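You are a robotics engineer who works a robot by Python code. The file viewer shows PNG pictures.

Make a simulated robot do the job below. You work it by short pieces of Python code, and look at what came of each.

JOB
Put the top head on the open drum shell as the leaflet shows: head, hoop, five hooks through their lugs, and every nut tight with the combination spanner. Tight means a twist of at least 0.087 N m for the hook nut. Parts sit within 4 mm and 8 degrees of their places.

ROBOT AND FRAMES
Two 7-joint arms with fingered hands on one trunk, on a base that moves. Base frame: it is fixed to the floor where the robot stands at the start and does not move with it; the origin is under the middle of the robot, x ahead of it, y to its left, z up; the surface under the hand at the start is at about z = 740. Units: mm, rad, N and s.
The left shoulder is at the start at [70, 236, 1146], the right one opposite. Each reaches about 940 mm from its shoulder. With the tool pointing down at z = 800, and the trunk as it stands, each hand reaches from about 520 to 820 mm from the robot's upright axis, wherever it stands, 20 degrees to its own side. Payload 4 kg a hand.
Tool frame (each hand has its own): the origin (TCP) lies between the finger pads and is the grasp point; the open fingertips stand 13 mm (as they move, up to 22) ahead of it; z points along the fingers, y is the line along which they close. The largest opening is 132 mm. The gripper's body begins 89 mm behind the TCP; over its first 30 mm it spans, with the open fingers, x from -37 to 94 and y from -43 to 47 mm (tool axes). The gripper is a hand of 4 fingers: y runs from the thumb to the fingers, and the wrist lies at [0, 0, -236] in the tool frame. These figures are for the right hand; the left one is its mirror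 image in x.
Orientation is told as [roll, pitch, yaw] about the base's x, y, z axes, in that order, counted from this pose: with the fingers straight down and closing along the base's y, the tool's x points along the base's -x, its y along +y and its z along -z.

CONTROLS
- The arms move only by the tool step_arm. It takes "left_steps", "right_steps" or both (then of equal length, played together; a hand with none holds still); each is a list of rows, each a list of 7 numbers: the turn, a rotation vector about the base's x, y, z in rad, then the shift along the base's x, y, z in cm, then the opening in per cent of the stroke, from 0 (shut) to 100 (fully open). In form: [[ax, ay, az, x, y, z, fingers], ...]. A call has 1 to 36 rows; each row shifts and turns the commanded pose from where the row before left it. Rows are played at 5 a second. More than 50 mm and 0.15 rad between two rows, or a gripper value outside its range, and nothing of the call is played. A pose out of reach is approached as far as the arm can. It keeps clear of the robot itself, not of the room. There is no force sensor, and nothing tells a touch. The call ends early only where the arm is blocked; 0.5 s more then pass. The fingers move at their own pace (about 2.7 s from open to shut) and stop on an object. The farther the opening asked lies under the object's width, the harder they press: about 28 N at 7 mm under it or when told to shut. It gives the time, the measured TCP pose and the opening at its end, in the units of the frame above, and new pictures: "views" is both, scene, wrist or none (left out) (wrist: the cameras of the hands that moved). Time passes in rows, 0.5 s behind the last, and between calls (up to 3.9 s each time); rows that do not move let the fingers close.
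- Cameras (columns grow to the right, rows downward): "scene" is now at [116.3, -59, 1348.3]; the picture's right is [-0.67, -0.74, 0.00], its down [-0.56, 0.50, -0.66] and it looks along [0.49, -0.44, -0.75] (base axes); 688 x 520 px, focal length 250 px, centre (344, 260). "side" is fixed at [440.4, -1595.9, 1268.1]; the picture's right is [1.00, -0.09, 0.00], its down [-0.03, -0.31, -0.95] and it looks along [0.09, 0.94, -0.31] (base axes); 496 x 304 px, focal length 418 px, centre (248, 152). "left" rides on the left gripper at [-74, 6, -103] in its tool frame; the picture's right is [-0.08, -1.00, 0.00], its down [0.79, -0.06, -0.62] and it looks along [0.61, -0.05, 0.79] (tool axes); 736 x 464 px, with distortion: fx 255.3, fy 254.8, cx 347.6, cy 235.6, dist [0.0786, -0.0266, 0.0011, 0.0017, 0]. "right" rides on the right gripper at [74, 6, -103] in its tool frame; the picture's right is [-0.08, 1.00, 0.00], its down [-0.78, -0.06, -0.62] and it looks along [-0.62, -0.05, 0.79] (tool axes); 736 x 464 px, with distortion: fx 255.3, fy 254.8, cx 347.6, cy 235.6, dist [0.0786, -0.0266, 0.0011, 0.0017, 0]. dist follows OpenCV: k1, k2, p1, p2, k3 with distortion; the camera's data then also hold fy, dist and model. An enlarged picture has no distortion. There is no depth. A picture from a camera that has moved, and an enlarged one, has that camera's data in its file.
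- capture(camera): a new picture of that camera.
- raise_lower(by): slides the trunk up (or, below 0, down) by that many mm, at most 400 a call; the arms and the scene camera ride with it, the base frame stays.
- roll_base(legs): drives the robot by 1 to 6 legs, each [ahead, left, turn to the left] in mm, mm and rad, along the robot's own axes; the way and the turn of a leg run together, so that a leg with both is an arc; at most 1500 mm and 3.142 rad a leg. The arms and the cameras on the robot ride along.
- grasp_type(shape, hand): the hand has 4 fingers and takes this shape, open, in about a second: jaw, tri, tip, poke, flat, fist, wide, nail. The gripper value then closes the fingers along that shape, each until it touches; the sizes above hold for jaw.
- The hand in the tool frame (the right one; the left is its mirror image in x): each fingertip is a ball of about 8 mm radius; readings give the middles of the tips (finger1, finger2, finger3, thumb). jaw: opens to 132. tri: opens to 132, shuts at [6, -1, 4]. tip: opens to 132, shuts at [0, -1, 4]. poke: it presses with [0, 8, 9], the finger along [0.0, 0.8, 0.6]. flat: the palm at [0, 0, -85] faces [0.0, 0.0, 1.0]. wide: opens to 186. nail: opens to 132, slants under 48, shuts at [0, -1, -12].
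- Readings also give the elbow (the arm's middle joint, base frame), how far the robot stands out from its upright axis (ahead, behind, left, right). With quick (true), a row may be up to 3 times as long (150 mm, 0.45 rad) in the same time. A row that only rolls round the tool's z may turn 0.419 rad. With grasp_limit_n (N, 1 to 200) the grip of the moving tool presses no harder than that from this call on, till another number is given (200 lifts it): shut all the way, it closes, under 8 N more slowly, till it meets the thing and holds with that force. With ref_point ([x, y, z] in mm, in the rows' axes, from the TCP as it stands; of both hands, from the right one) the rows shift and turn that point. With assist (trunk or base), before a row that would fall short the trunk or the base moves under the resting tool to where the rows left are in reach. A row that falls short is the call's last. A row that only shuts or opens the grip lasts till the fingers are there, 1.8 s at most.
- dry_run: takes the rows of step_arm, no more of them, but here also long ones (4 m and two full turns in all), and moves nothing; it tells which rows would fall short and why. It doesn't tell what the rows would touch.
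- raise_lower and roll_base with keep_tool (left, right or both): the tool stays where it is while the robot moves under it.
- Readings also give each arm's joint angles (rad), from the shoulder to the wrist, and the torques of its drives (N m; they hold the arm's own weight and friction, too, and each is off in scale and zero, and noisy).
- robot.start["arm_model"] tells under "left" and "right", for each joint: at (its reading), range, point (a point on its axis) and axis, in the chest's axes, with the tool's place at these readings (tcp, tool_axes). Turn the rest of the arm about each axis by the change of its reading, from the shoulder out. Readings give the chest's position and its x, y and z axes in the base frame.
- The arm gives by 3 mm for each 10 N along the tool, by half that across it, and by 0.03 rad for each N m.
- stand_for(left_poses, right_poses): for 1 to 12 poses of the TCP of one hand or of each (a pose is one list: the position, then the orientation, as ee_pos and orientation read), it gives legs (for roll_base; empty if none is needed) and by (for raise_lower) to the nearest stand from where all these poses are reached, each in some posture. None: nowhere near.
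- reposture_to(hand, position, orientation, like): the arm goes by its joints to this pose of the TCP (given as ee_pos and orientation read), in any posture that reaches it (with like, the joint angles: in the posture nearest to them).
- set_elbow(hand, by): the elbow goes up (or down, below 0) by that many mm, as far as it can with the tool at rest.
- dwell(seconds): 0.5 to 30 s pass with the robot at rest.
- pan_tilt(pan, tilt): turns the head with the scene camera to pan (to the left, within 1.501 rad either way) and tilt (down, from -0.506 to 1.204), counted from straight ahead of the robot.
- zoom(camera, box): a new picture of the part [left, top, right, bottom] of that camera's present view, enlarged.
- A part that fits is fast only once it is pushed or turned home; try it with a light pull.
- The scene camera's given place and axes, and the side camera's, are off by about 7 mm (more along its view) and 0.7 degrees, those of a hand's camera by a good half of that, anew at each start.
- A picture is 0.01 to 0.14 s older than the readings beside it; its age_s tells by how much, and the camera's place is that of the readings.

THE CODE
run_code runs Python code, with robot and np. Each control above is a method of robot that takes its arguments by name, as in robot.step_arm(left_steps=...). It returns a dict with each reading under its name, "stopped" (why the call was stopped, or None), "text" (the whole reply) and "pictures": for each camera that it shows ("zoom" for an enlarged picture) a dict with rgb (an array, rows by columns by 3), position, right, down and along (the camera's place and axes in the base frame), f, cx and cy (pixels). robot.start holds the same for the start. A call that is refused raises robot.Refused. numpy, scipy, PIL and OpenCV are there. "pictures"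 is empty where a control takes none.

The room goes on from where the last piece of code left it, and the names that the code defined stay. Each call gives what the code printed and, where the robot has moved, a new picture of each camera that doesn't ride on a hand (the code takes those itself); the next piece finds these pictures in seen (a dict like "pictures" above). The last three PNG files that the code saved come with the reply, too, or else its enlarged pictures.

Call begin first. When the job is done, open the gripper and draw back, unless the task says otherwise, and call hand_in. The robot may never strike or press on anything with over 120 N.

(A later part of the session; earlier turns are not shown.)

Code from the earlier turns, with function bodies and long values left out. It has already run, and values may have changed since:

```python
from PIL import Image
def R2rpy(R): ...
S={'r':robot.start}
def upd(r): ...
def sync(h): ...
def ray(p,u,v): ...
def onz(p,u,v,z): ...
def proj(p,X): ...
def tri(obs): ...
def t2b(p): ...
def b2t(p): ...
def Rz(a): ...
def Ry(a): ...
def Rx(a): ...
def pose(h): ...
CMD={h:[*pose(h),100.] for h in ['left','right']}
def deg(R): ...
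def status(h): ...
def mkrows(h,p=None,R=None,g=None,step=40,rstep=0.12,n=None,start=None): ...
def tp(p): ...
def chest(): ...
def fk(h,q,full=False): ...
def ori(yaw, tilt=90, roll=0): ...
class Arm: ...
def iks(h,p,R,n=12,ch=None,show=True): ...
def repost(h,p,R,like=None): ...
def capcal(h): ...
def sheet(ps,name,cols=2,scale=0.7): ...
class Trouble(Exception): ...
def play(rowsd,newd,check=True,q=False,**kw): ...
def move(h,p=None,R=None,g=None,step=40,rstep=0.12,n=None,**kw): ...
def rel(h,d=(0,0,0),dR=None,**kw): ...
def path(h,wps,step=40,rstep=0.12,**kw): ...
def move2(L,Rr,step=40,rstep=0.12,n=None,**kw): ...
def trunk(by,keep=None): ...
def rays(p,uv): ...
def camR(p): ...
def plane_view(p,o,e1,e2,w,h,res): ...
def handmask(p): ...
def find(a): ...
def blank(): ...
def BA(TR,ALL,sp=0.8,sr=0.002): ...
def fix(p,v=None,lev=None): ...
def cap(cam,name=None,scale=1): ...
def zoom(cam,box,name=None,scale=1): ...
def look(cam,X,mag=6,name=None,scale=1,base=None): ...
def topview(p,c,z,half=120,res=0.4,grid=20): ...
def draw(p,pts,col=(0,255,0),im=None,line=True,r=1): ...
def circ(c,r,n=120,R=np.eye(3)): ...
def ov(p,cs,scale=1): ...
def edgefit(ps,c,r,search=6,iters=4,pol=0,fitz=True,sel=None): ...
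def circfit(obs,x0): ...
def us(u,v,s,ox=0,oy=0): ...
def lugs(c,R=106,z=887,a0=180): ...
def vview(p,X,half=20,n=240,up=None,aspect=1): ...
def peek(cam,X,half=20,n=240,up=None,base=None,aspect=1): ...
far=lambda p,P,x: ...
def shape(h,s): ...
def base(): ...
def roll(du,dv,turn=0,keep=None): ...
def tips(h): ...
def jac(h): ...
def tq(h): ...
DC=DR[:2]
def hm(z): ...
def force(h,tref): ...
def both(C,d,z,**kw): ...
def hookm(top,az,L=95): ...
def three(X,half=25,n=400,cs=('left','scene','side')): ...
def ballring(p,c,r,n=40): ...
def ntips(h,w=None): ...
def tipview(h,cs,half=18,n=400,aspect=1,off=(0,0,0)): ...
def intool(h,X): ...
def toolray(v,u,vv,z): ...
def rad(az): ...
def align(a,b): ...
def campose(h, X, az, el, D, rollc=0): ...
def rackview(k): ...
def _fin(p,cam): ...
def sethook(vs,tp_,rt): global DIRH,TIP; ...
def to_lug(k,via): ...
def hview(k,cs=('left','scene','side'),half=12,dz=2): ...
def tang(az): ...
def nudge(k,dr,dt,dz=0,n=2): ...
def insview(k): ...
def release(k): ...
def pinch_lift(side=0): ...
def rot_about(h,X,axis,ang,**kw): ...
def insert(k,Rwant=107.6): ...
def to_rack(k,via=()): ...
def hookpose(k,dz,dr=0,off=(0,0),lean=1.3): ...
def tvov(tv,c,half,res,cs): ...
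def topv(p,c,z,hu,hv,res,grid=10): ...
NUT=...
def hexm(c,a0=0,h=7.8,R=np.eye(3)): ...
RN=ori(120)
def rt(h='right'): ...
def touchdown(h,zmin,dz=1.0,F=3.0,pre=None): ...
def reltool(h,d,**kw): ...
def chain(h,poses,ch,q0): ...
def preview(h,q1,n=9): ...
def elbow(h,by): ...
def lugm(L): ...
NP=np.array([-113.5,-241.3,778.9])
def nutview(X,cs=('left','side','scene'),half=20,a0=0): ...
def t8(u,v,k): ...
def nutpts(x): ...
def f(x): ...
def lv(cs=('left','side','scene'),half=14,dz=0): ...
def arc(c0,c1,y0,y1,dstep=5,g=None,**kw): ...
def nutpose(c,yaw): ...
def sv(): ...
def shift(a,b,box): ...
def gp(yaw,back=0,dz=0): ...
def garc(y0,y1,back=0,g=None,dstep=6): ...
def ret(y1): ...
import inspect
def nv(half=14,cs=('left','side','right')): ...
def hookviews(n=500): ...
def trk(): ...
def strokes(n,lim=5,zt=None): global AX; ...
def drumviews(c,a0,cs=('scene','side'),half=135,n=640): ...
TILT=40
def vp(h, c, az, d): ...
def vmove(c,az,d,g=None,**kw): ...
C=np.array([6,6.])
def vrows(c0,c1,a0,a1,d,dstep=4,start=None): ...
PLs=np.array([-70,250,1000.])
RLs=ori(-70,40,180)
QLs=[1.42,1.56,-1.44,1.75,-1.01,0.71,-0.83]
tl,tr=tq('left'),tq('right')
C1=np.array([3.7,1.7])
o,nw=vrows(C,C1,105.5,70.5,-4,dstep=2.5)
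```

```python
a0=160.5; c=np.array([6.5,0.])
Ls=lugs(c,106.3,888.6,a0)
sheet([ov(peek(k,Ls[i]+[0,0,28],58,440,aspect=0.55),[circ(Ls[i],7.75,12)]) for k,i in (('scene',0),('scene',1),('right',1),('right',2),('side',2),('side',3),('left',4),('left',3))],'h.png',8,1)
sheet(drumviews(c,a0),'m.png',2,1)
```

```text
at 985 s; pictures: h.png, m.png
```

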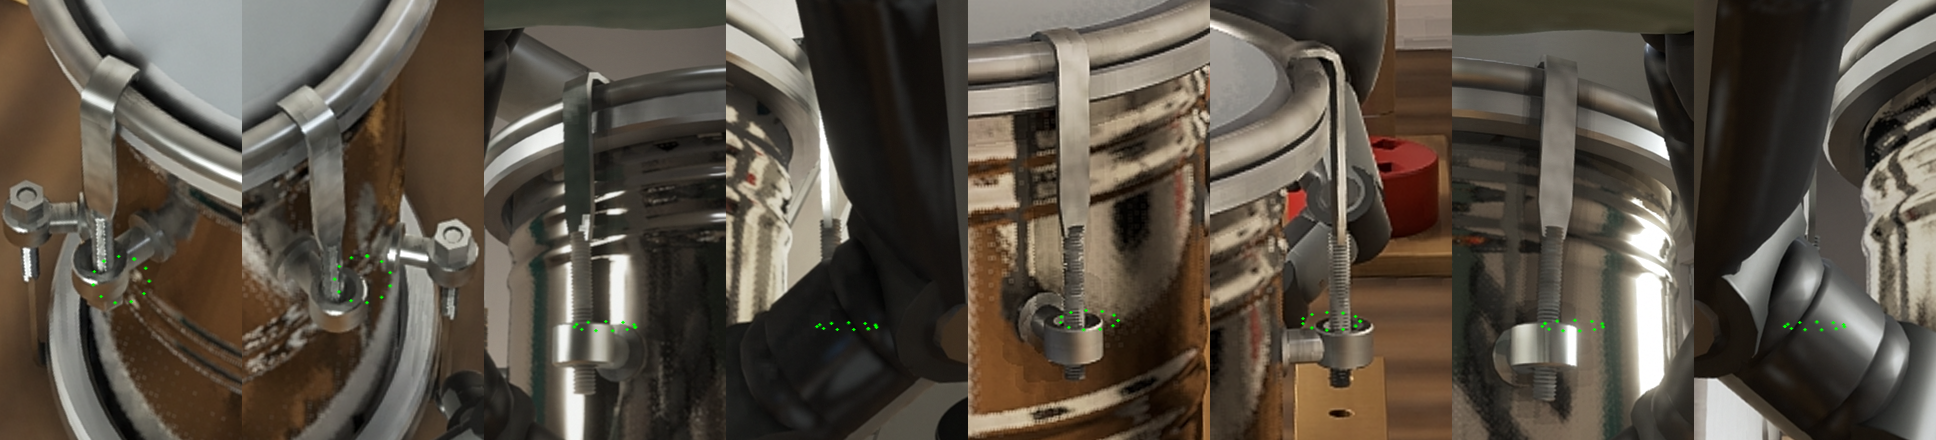

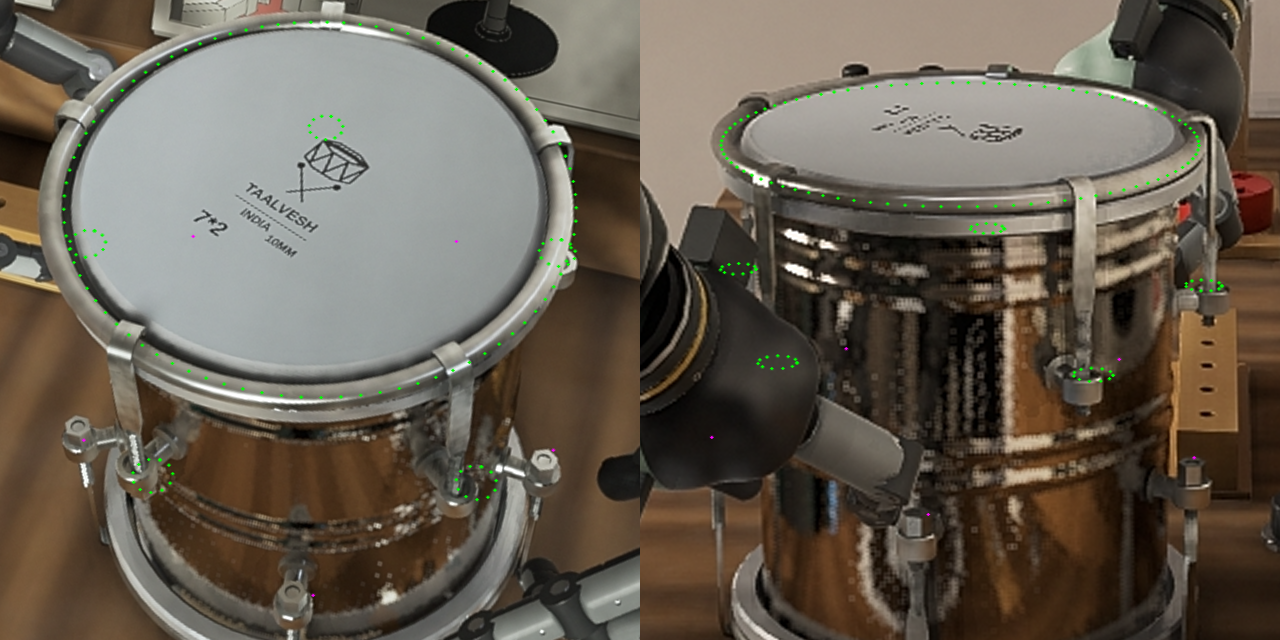

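```python
C=np.array([7.5,1.5])
o,nw=vrows(C1,C,70.5,121.3,45,dstep=6); play(o,nw)
vmove(C,121.3,6,step=12,q=True); tl,tr=tq('left'),tq('right')
for d in (0,-4,-7,-10):
    vmove(C,121.3,d,n=2,q=True); print(d,force('left',tl).round(1),force('right',tr).round(1),np.linalg.norm(tips('left')[[1,3],:2]-C,axis=1).round(1),np.linalg.norm(tips('right')[[1,3],:2]-C,axis=1).round(1),S['r']['left_grip_width'],S['r']['right_grip_width'])
A=[peek(h,np.r_[C,860]+rad(121.3+(0 if h=='left' else 180))*88,45,400,aspect=1.8) for h in ('left','right')]
o,nw=vrows(C,C,121.3,111.3,-10,dstep=2); play(o,nw)
B=[peek(h,np.r_[C,860]+rad(111.3+(0 if h=='left' else 180))*88,45,400,aspect=1.8) for h in ('left','right')]
sheet(A+B,'m.png',2,1)
```

```text
left pos [-66.7 121.1 854.4] rpy [  0.3  49.7 121.2] w 40.0 | err [-0.4  0.2 -0.4] [ 0.2  0.3 -0.3] g 31 q [ 0.74  1.43 -1.22  2.01 -0.44  0.18 -0.57] t 987.6
right pos [  79.7 -118.   854.7] rpy [  0.5 -50.2 120.9] w 42.1 | err [ 0.2  1.  -0.1] [ 0.   0.4 -0.1] g 31 q [ 1.43  0.   -2.36  0.45 -0.19  1.44 -0.66] t 987.6
0 [-1.6  1.8 -0.7] [ 1.5 -2.2  0.5] [98.2 99. ] [95.8 97.3] 40.4 42.6
-4 [-8.   9.  -0.7] [ 4.5 -8.1 -0.7] [97.8 98. ] [95.9 97.2] 42.3 41.6
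-7 [-11.6  15.3   1.4] [  6.5 -12.7  -0.8] [96.9 96.8] [97.3 97.6] 36.0 41.7
-10 [-14.1  18.7  -0.4] [  9.8 -16.   -2. ] [97.4 97.1] [97.2 97.4] 39.8 40.9
left pos [-27.7  89.4 853.7] rpy [  0.5  49.3 112. ] w 41.2 | err [-3.3  8.7 -1.1] [0.5 0.5 0.3] g 31 q [ 0.88  1.24 -1.22  1.82 -0.66  0.28 -0.68] t 993.7
right pos [ 42.3 -88.5 855.3] rpy [ -0.2 -49.4 111.9] w 38.9 | err [  4.7 -10.1   0.5] [-0.5 -0.3  0.4] g 31 q [ 1.55  0.23 -2.19  1.03 -0.29  0.95 -0.61] t 993.7
at 994 s; pictures: scene, side, m.png
```

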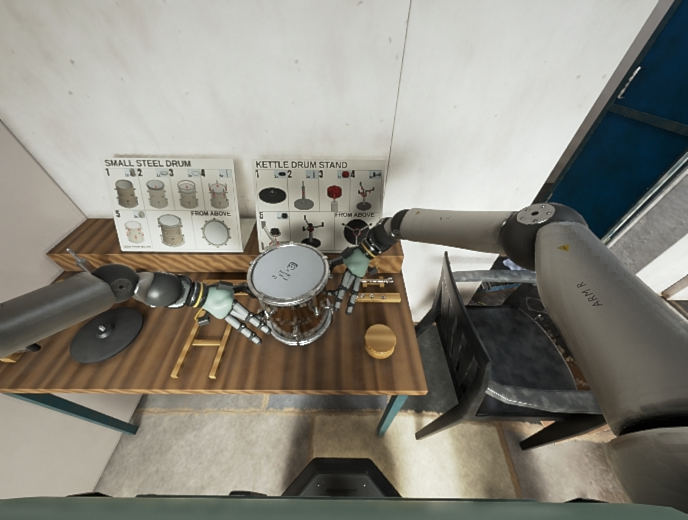

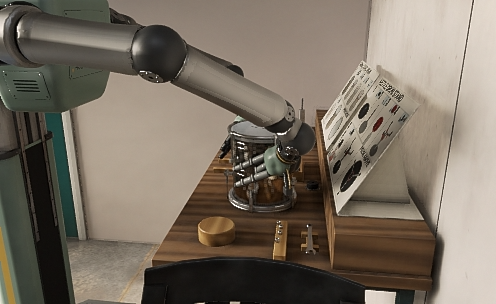

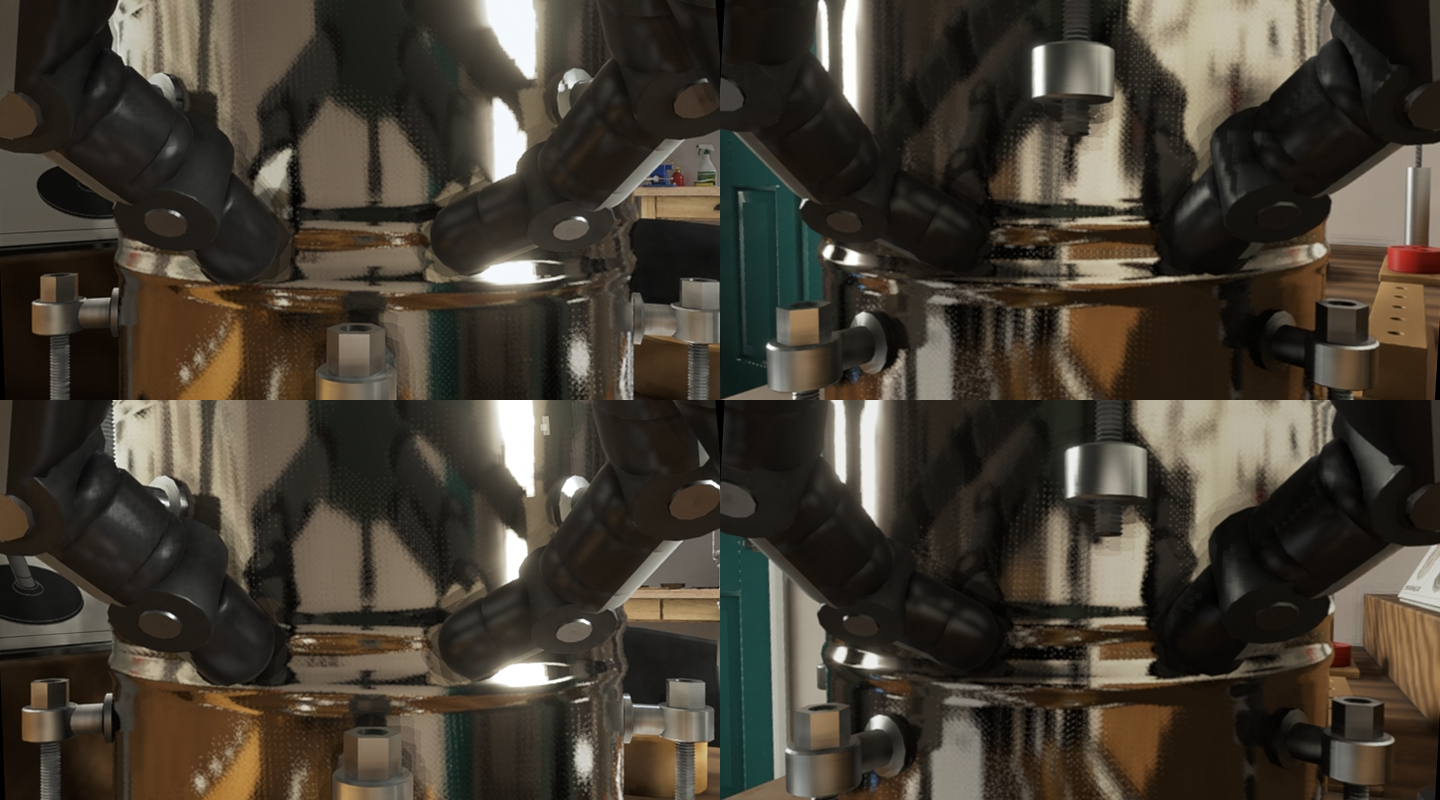

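```python
ZV=852.
def vp(h,c,az,d):
    a=az if h=='left' else az+180
    R=ori(a+180,TILT,180 if h=='left' else 0)
    return np.array([c[0],c[1],ZV])+rad(a)*(92+d)-R@np.array([0,-1,4.4]),R
def vv(c,az): return [peek(h,np.r_[c,860]+rad(az+(0 if h=='left' else 180))*88,45,400,aspect=1.8) for h in ('left','right')]
ZV=854.; vmove(C,111.3,-13,n=2)
A=vv(C,111.3)
o,nw=vrows(C,C,111.3,101.3,-13,dstep=2); play(o,nw)
sheet(A+vv(C,101.3),'m.png',2,1)
```

```text
left pos [-27.3  90.2 854.3] rpy [  0.3  49.  111.3] w 41.6 | err [-3.9 12.3 -2.5] [ 0.9  0.5 -0.2] g 31 q [ 0.89  1.23 -1.22  1.82 -0.67  0.28 -0.69] t 994.6
right pos [ 42.7 -88.3 856. ] rpy [ -0.2 -49.4 111.9] w 41.6 | err [  6.2 -12.7  -0.8] [-0.5 -0.3  0.5] g 31 q [ 1.56  0.23 -2.19  1.04 -0.3   0.95 -0.61] t 994.6
left pos [-11.2  95.4 852.6] rpy [  0.6  49.  102.1] w 39.6 | err [-1.6 13.3 -4.2] [0.9 0.6 0.4] g 31 q [ 1.    1.13 -1.26  1.62 -0.85  0.45 -0.88] t 996.3
right pos [ 25.8 -92.1 857.5] rpy [  0.  -49.2 101.5] w 44.6 | err [  3.2 -12.6   0.7] [-0.8 -0.2  0.2] g 31 q [ 1.56  0.39 -2.11  1.31 -0.31  0.68 -0.51] t 996.3
at 996 s; pictures: scene, side, m.png
```

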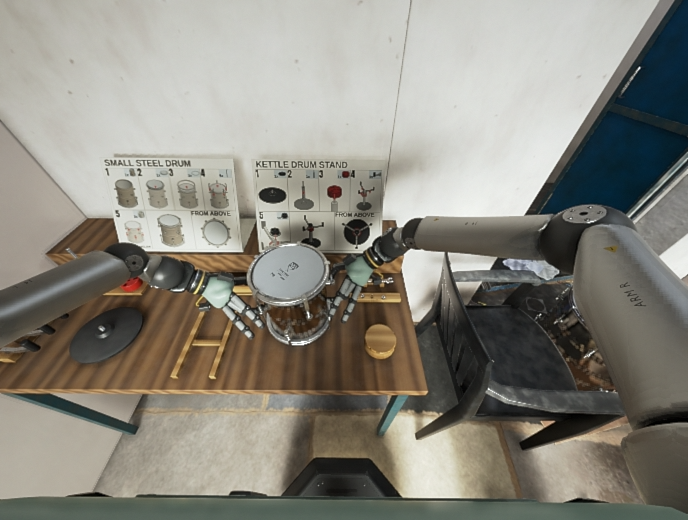

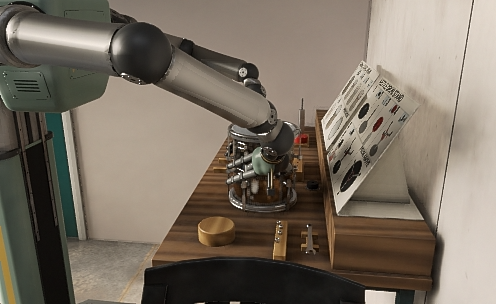

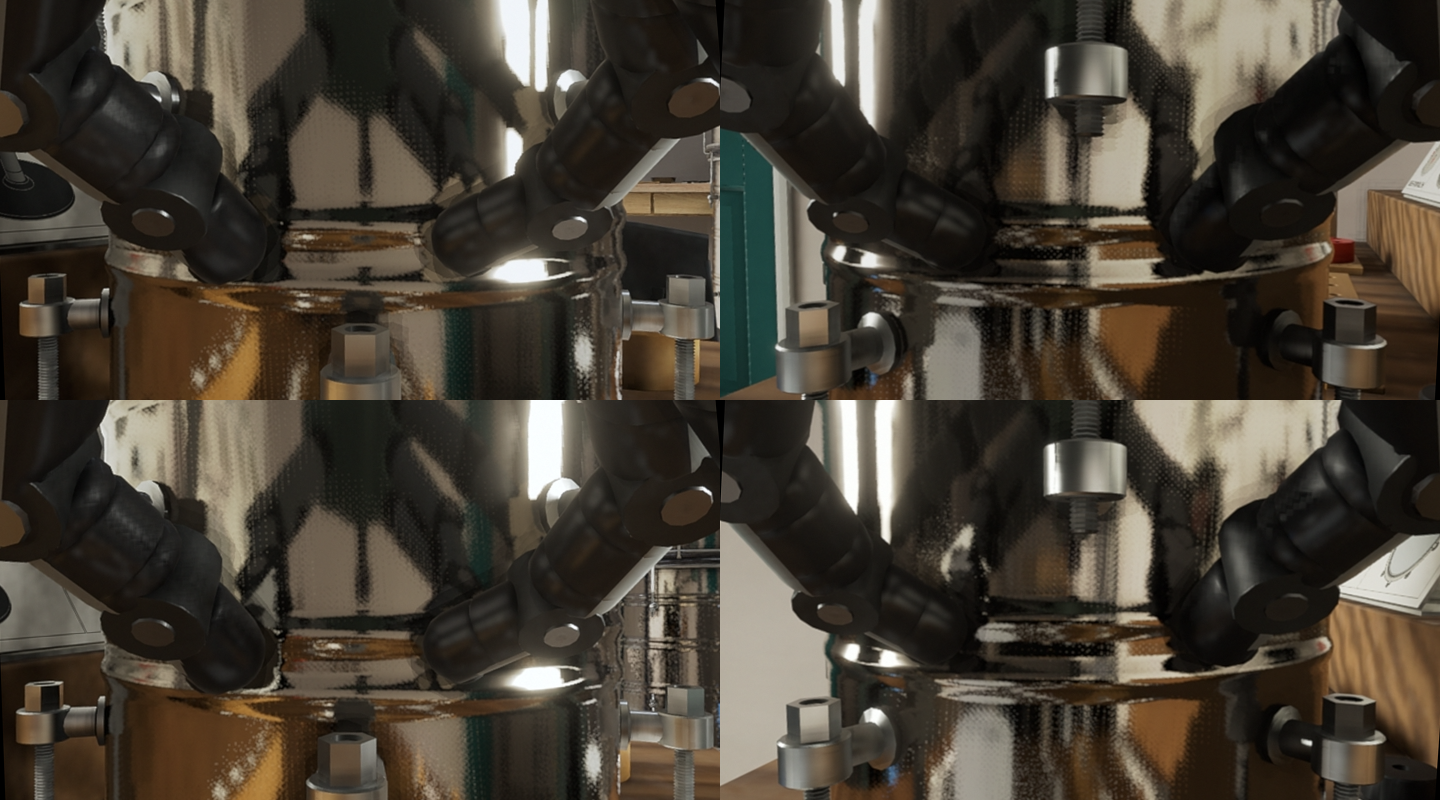

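```python
C1=np.array([3.0,2.6])
o,nw=vrows(C,C1,101.3,72,-13,dstep=2); play(o,nw)
A=vv(C1,72)
ZV=852.; vmove(C1,72,-8,n=2,q=True); vmove(C1,72,4,n=5,q=True); vmove(C1,72,45,step=15,q=True)
o,nw=vrows(C1,C1,72,100,60,dstep=6); play(o,nw)
sheet(A,'v.png',2,0.8)
sheet(drumviews(DC[:2],180.6),'m.png',2,1)
```

```text
left pos [ 32.2  94.1 853.8] rpy [ 0.5 48.6 73.9] w 40.1 | err [ 4.6 12.8 -3. ] [ 1.4 -0.1  1.5] g 31 q [ 1.46  0.61 -1.9   0.84 -1.22  1.03 -1.58] t 999.9
right pos [-26.  -88.4 856. ] rpy [  0.2 -49.   71.3] w 38.6 | err [ -2.6 -12.9  -0.8] [-0.9  0.4 -0.5] g 31 q [ 1.5   0.62 -2.03  1.87 -0.24 -0.11 -0.17] t 999.9
left pos [-24.9 157.1 855.8] rpy [ -0.1  50.1 100. ] w 41.3 | err [0.  1.6 1. ] [-0.1 -0.1 -0. ] g 31 q [ 1.01  1.2  -1.28  1.53 -0.9   0.6  -1.03] t 1006.4
right pos [  30.2 -149.8  856.5] rpy [ -0.1 -50.1 100.1] w 41.7 | err [1.2 0.7 1.7] [ 0.1 -0.   0.1] g 31 q [ 1.56  0.51 -2.11  1.34 -0.33  0.71 -0.58] t 1006.4
at 1006 s; pictures: scene, side, v.png, m.png
```

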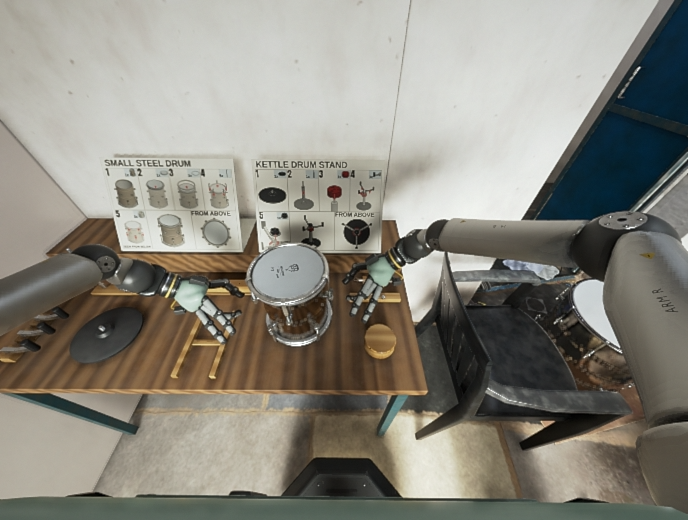

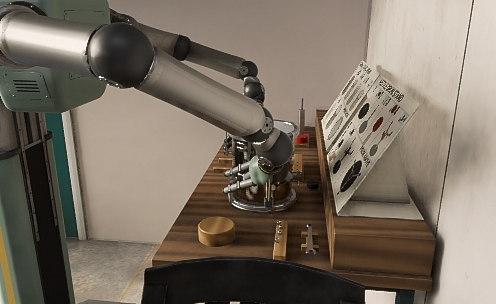

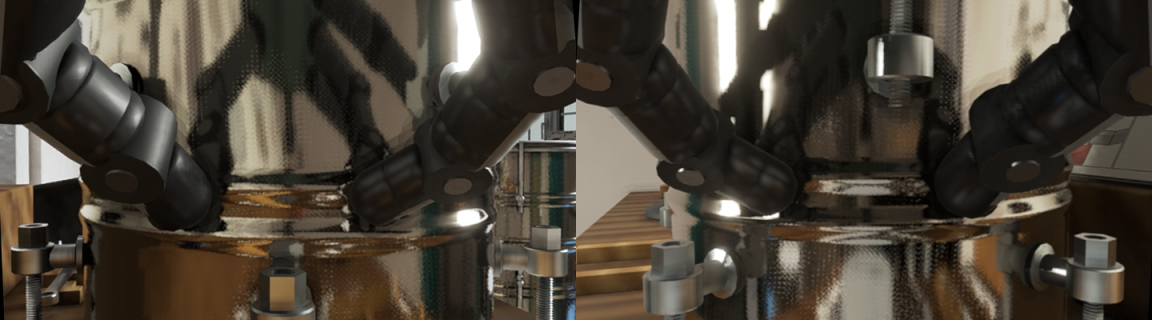

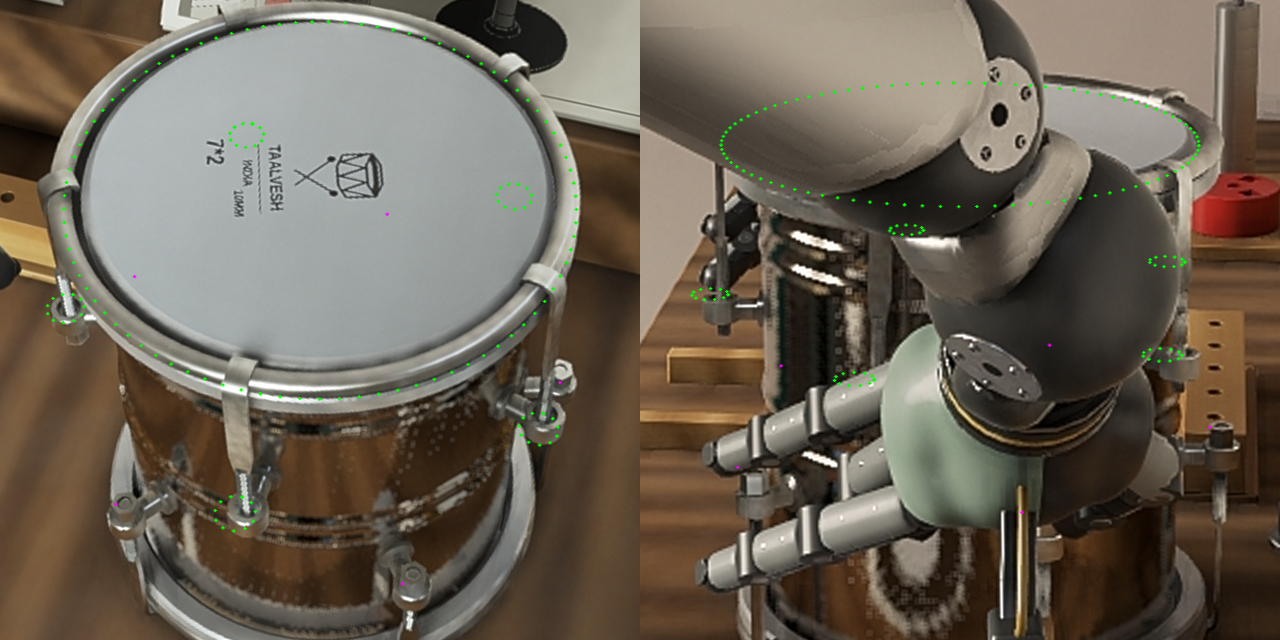

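```python
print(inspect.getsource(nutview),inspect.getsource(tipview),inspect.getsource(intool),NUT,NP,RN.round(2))
move('left',PLs,RLs,step=30)
path('right',[([50,-210,890],ori(105,55,0),None),([66,-262,850],RN,None)],step=25,rstep=0.1)
shape('right','nail'); move('right',g=15,n=8)
sheet([peek('side',[7.5,1,950],20,300,aspect=6)],'s.png',1,1)
sheet(drumviews((7.5,1),183.5),'m.png',2,1)
```

```text
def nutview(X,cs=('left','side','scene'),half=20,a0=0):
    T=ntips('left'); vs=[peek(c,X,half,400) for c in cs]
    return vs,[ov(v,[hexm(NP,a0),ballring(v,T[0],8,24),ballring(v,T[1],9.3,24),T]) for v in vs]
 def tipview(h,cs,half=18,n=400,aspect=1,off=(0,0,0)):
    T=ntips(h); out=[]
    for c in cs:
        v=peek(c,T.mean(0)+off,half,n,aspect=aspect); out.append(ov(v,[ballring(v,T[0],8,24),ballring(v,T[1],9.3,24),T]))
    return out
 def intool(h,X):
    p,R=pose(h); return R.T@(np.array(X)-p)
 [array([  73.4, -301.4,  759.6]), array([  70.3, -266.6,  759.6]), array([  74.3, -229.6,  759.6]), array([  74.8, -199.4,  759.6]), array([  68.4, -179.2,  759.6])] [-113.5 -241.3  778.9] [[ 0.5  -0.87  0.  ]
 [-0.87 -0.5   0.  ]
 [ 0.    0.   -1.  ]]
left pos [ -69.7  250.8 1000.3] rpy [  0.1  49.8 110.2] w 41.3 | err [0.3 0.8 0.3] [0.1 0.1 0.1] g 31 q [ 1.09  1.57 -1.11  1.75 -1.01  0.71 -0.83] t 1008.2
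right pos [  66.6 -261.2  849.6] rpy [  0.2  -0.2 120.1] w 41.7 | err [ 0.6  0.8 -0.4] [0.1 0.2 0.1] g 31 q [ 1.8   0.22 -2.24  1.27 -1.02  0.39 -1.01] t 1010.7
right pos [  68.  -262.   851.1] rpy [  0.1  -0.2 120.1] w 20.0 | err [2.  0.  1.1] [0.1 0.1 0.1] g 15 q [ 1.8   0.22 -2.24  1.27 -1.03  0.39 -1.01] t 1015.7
at 1016 s; pictures: scene, side, s.png, m.png
```

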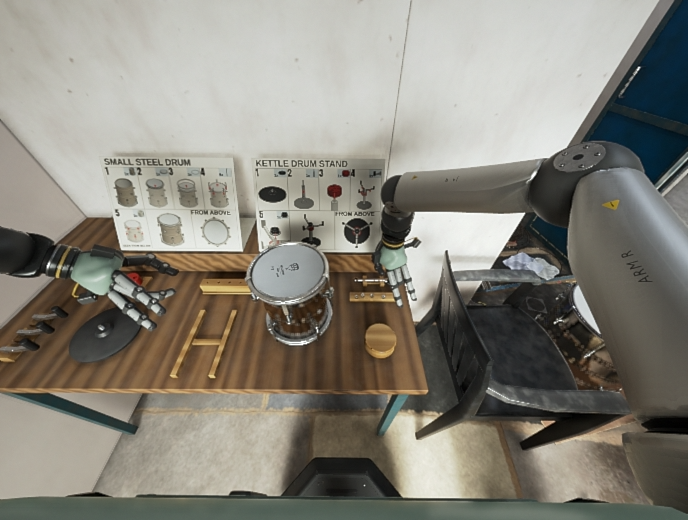

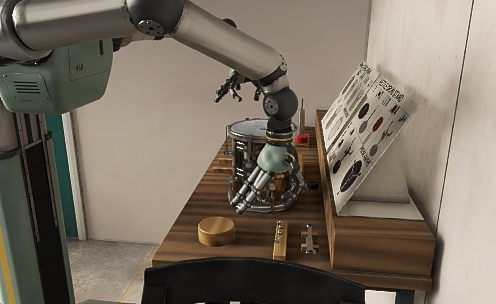

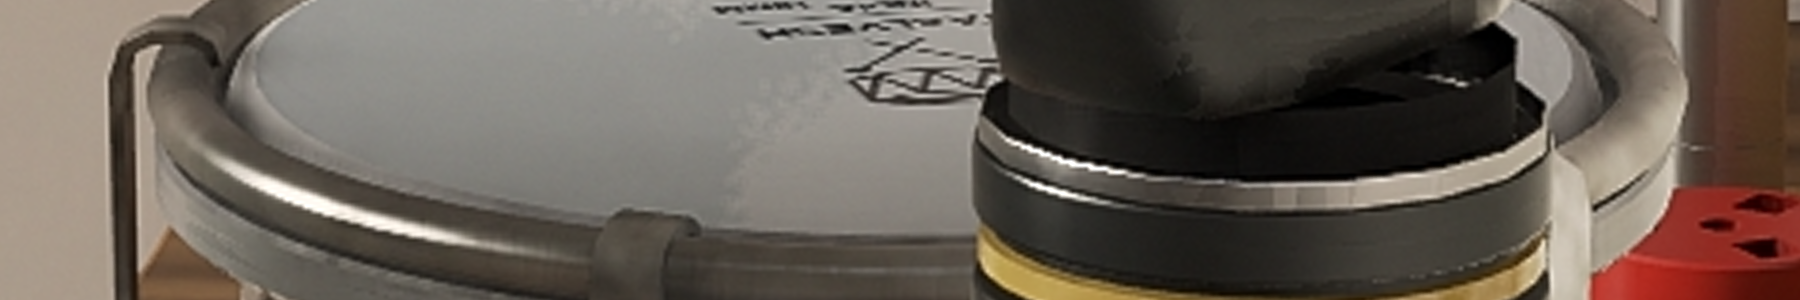

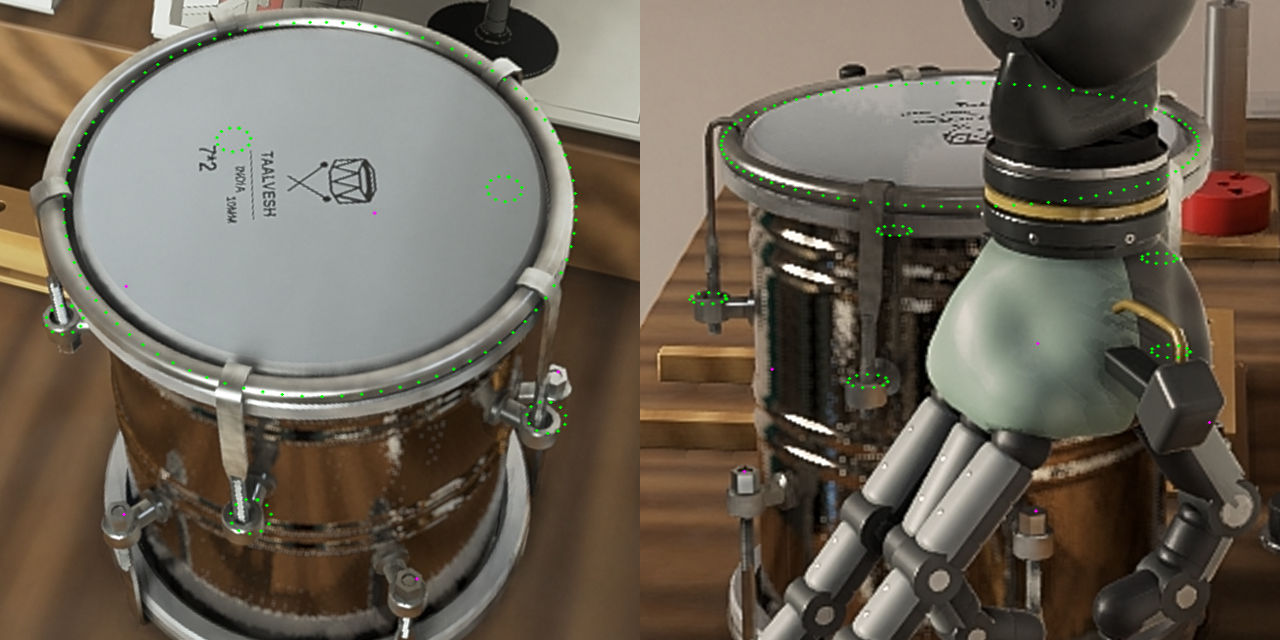

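```python
def nutaim(X,half=20):
    T=ntips('right'); p,R=pose('right'); m=p+R@np.array([0,-1,0.])
    vs=[peek('right',X,half,450,up=[0,0,1]),peek('side',X+[0,0,6],half+5,450),peek('scene',X+[0,0,6],half+5,450)]
    return [ov(v,[hexm(X,0),[m,m-[0,0,5],m-[0,0,10],[m[0],m[1],X[2]]]]) for v in vs]
k=1
move('right',NUT[k]+[-0.9,-0.5,12],step=20)
print(np.array(S['r']['right_fingertips']).round(1))
sheet(nutaim(NUT[k]),'m.png',3,1)
```

```text
right pos [  70.1 -267.6  771.1] rpy [  0.2  -0.2 120.1] w 19.9 | err [ 0.7 -0.5 -0.5] [0.1 0.2 0.1] g 15 q [ 1.62  0.19 -2.24  1.12 -0.98  0.32 -1.08] t 1017.1
[[ 22.5 100.6 -10.7]
 [  0.   18.4 -10.4]
 [-23.4  97.6  -8. ]
 [  0.  -19.6 -13. ]]
at 1017 s; pictures: scene, side, m.png
```

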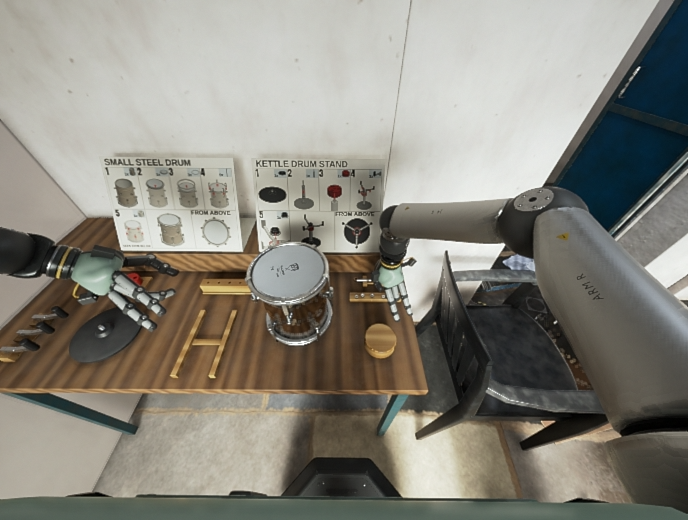

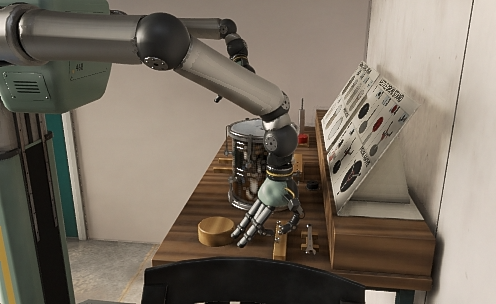

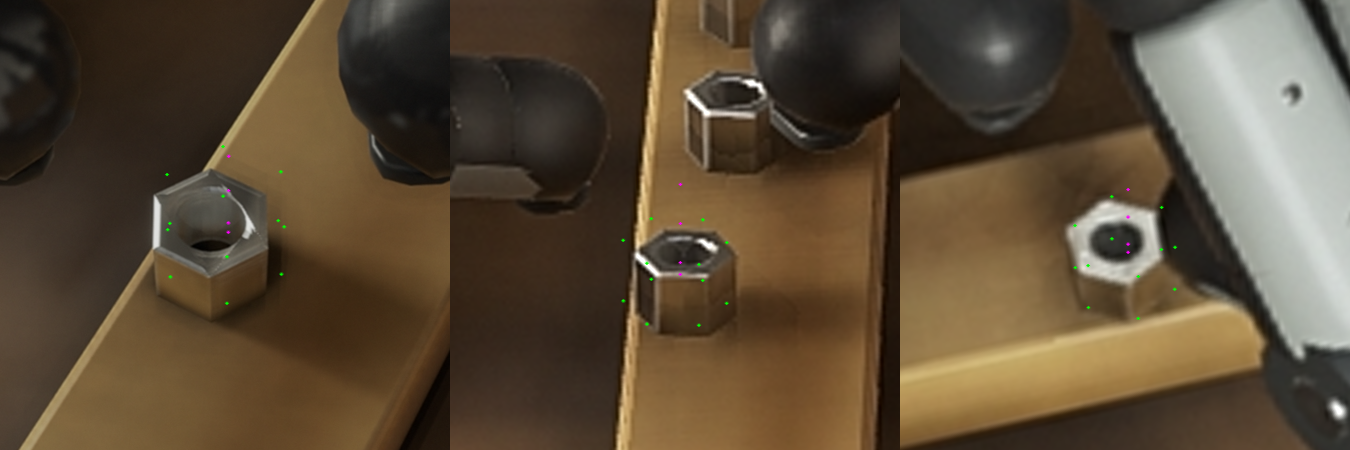

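```python
rel('right',[0.3,-1.2,-14],n=3)
touchdown('right',749.5,1.0,2.5)
rel('right',[0,0,1.3],n=1)
move('right',g=0,n=3,grasp_limit_n=5)
a=nutaim(NUT[k])
rel('right',[0,0,16],n=3)
p,R=pose('right')
sheet(a+nutaim(p+[0,0,5]),'m.png',3,0.8)
```

```text
right pos [  68.6 -267.5  758.4] rpy [  0.2  -0.2 120.1] w 19.9 | err [-1.1  0.8  0.8] [0.1 0.2 0.1] g 15 q [ 1.59  0.18 -2.25  1.1  -0.96  0.31 -1.09] t 1018.1
z 756.6 756.3 [ 0.6 -0.1 -0.5] | z 755.6 755.4 [ 0.6 -0.3 -0.1] | z 754.6 754.0 [ 0.7 -0.5 -0.5] | z 753.6 754.0 [ 0.6 -0.2 -0.3] | z 752.6 752.8 [ 0.8 -0.4 -0.9] | z 751.6 751.1 [ 0.6  0.1 -1. ] | z 750.6 751.8 [ 0.7  0.5 -2.1] | z 749.6 751.7 [ 1.3  0.1 -0.3] | 
right pos [  69.9 -268.   751.6] rpy [  0.1  -0.3 120.1] w 19.9 | err [0.2 0.3 0.7] [0.2 0.2 0.1] g 15 q [ 1.56  0.18 -2.21  1.07 -0.98  0.29 -1.12] t 1022.4
right pos [  70.2 -268.1  751.8] rpy [  0.1  -0.2 120.1] w 6.1 | err [0.5 0.2 0.9] [0.1 0.1 0.1] g 0 q [ 1.56  0.18 -2.21  1.07 -0.98  0.29 -1.12] t 1024.3
right pos [  69.5 -268.6  767.4] rpy [  0.1  -0.2 120.1] w 6.0 | err [-0.2 -0.3  0.5] [0.1 0.1 0.1] g 0 q [ 1.6   0.2  -2.2   1.11 -1.    0.29 -1.11] t 1025.3
at 1025 s; pictures: scene, side, m.png
```

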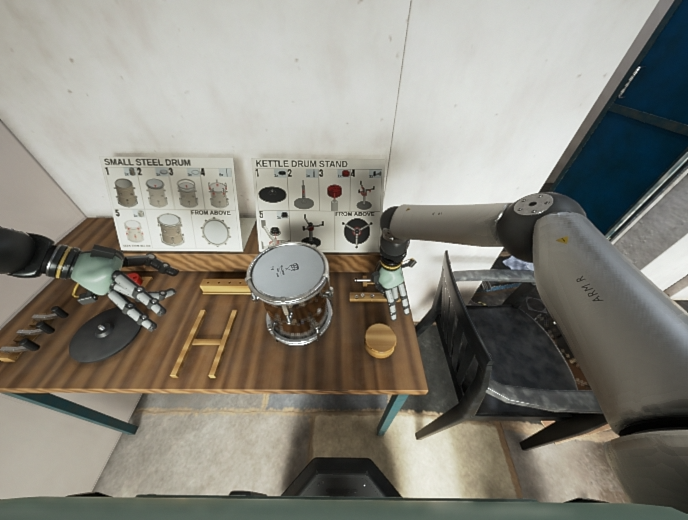

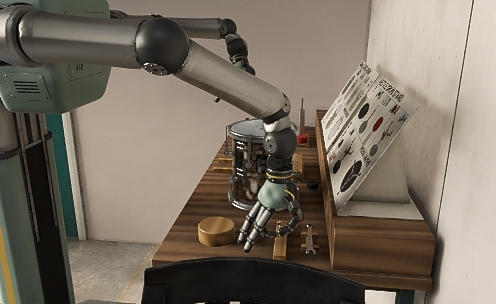

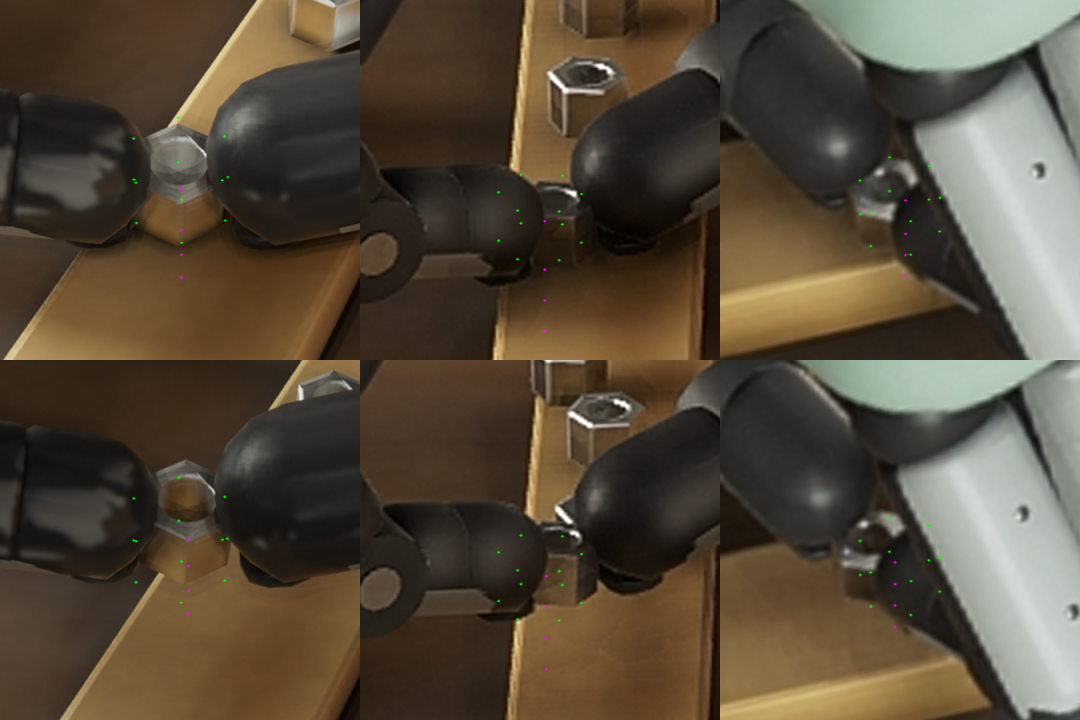

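```python
path('right',[([69,-268,800],None,None),([-111,-239.5,800],None,None),([-111,-239.5,775],None,None,4)],step=25)
def setdown(h,zmin,tol=1.3):
    e0=np.mean([pose(h)[0][2]-CMD[h][0][2]]); t1=tq(h)
    while CMD[h][0][2]-1>=zmin:
        rel(h,[0,0,-1],n=1,q=True); f=force(h,t1); print('z %.1f %.1f f %.1f'%(CMD[h][0][2],pose(h)[0][2],f[2]),end=' | ')
    print()
setdown('right',770.5)
p,R=pose('right'); X=p+[0.5,0.5,7.5]
sheet(nutaim(X),'m.png',3,0.8)
```

```text
right pos [-111.8 -239.4  776. ] rpy [  0.2  -0.2 120.1] w 6.0 | err [-0.8  0.1  1. ] [0.1 0.2 0.1] g 0 q [ 1.62  0.41 -2.09  1.87 -1.08 -0.1  -0.67] t 1028.5
z 774.0 774.9 f -0.0 | z 773.0 772.9 f -0.8 | z 772.0 773.2 f -0.8 | z 771.0 772.8 f 2.5 |
at 1030 s; pictures: scene, side, m.png
```

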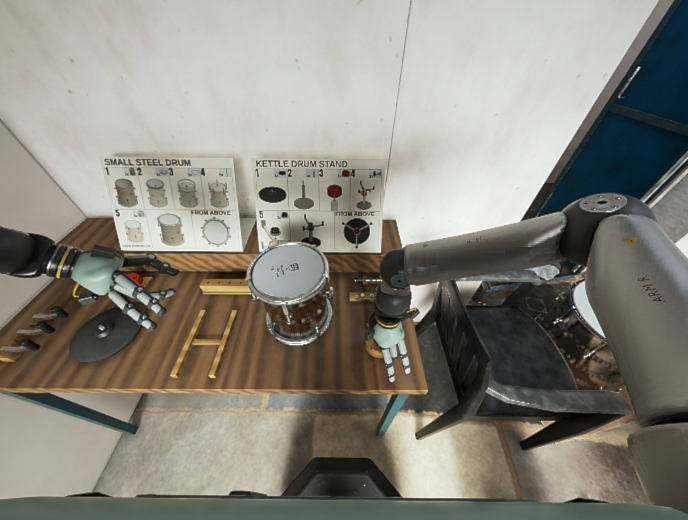

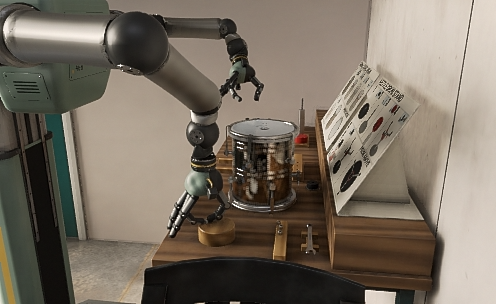

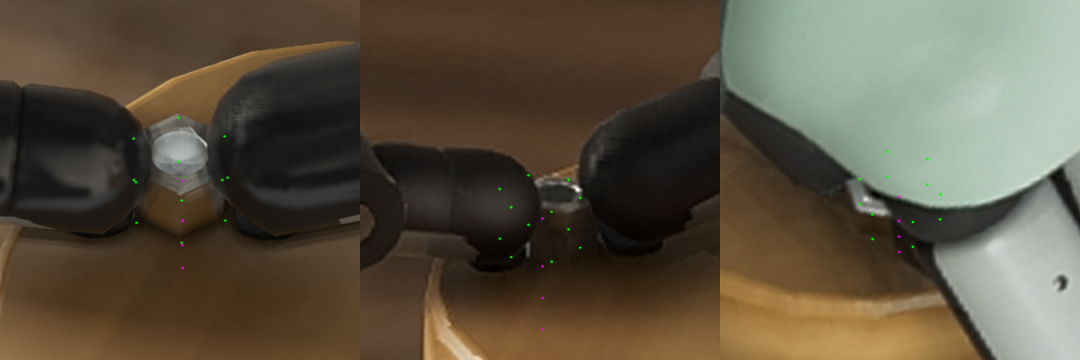

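```python
rel('right',[0,0,1],n=1,q=True); move('right',g=15,n=5,q=True); rel('right',[0,0,25],n=3)
NP=np.array([-110.5,-239.5,778.9])
A=[ov(v,[hexm(NP,0)]) for v in (peek('right',NP,14,400),peek('side',NP,14,400),peek('scene',NP,14,400))]
sheet(A,'m.png',3,1)
move('right',[20,-225,860],step=25); move('right',[100,-215,830],ori(110),g=60,step=25)
sp1=cap('right'); 
im=topv(look('right',[130,-238,758],2.2,base=sp1),[130,-238],758,35,75,0.125,10); Image.fromarray(im).save('sp.png')
sheet([peek('side',[130,-238,758],40,500,aspect=1.3),peek('right',[130,-238,758],45,500,aspect=1.5)],'sp2.png',2,1)
```

```text
right pos [-110.8 -238.   798.4] rpy [  0.1  -0.2 120.1] w 20.4 | err [0.2 1.5 1.4] [0.1 0.1 0.1] g 15 q [ 1.65  0.42 -2.06  1.91 -1.11 -0.07 -0.65] t 1033.9
right pos [  19.8 -224.5  861. ] rpy [  0.2  -0.3 120.2] w 20.6 | err [-0.2  0.5  1. ] [0.1 0.3 0.2] g 15 q [ 1.76  0.27 -2.05  1.44 -1.17  0.24 -0.92] t 1035.6
right pos [ 100.2 -215.2  830.2] rpy [  0.1  -0.1 110. ] w 82.4 | err [ 0.2 -0.2  0.2] [0.  0.1 0. ] g 60 q [ 1.64  0.04 -2.13  0.9  -1.16  0.39 -1.  ] t 1037.0
at 1037 s; pictures: scene, side, m.png, sp.png, sp2.png
```

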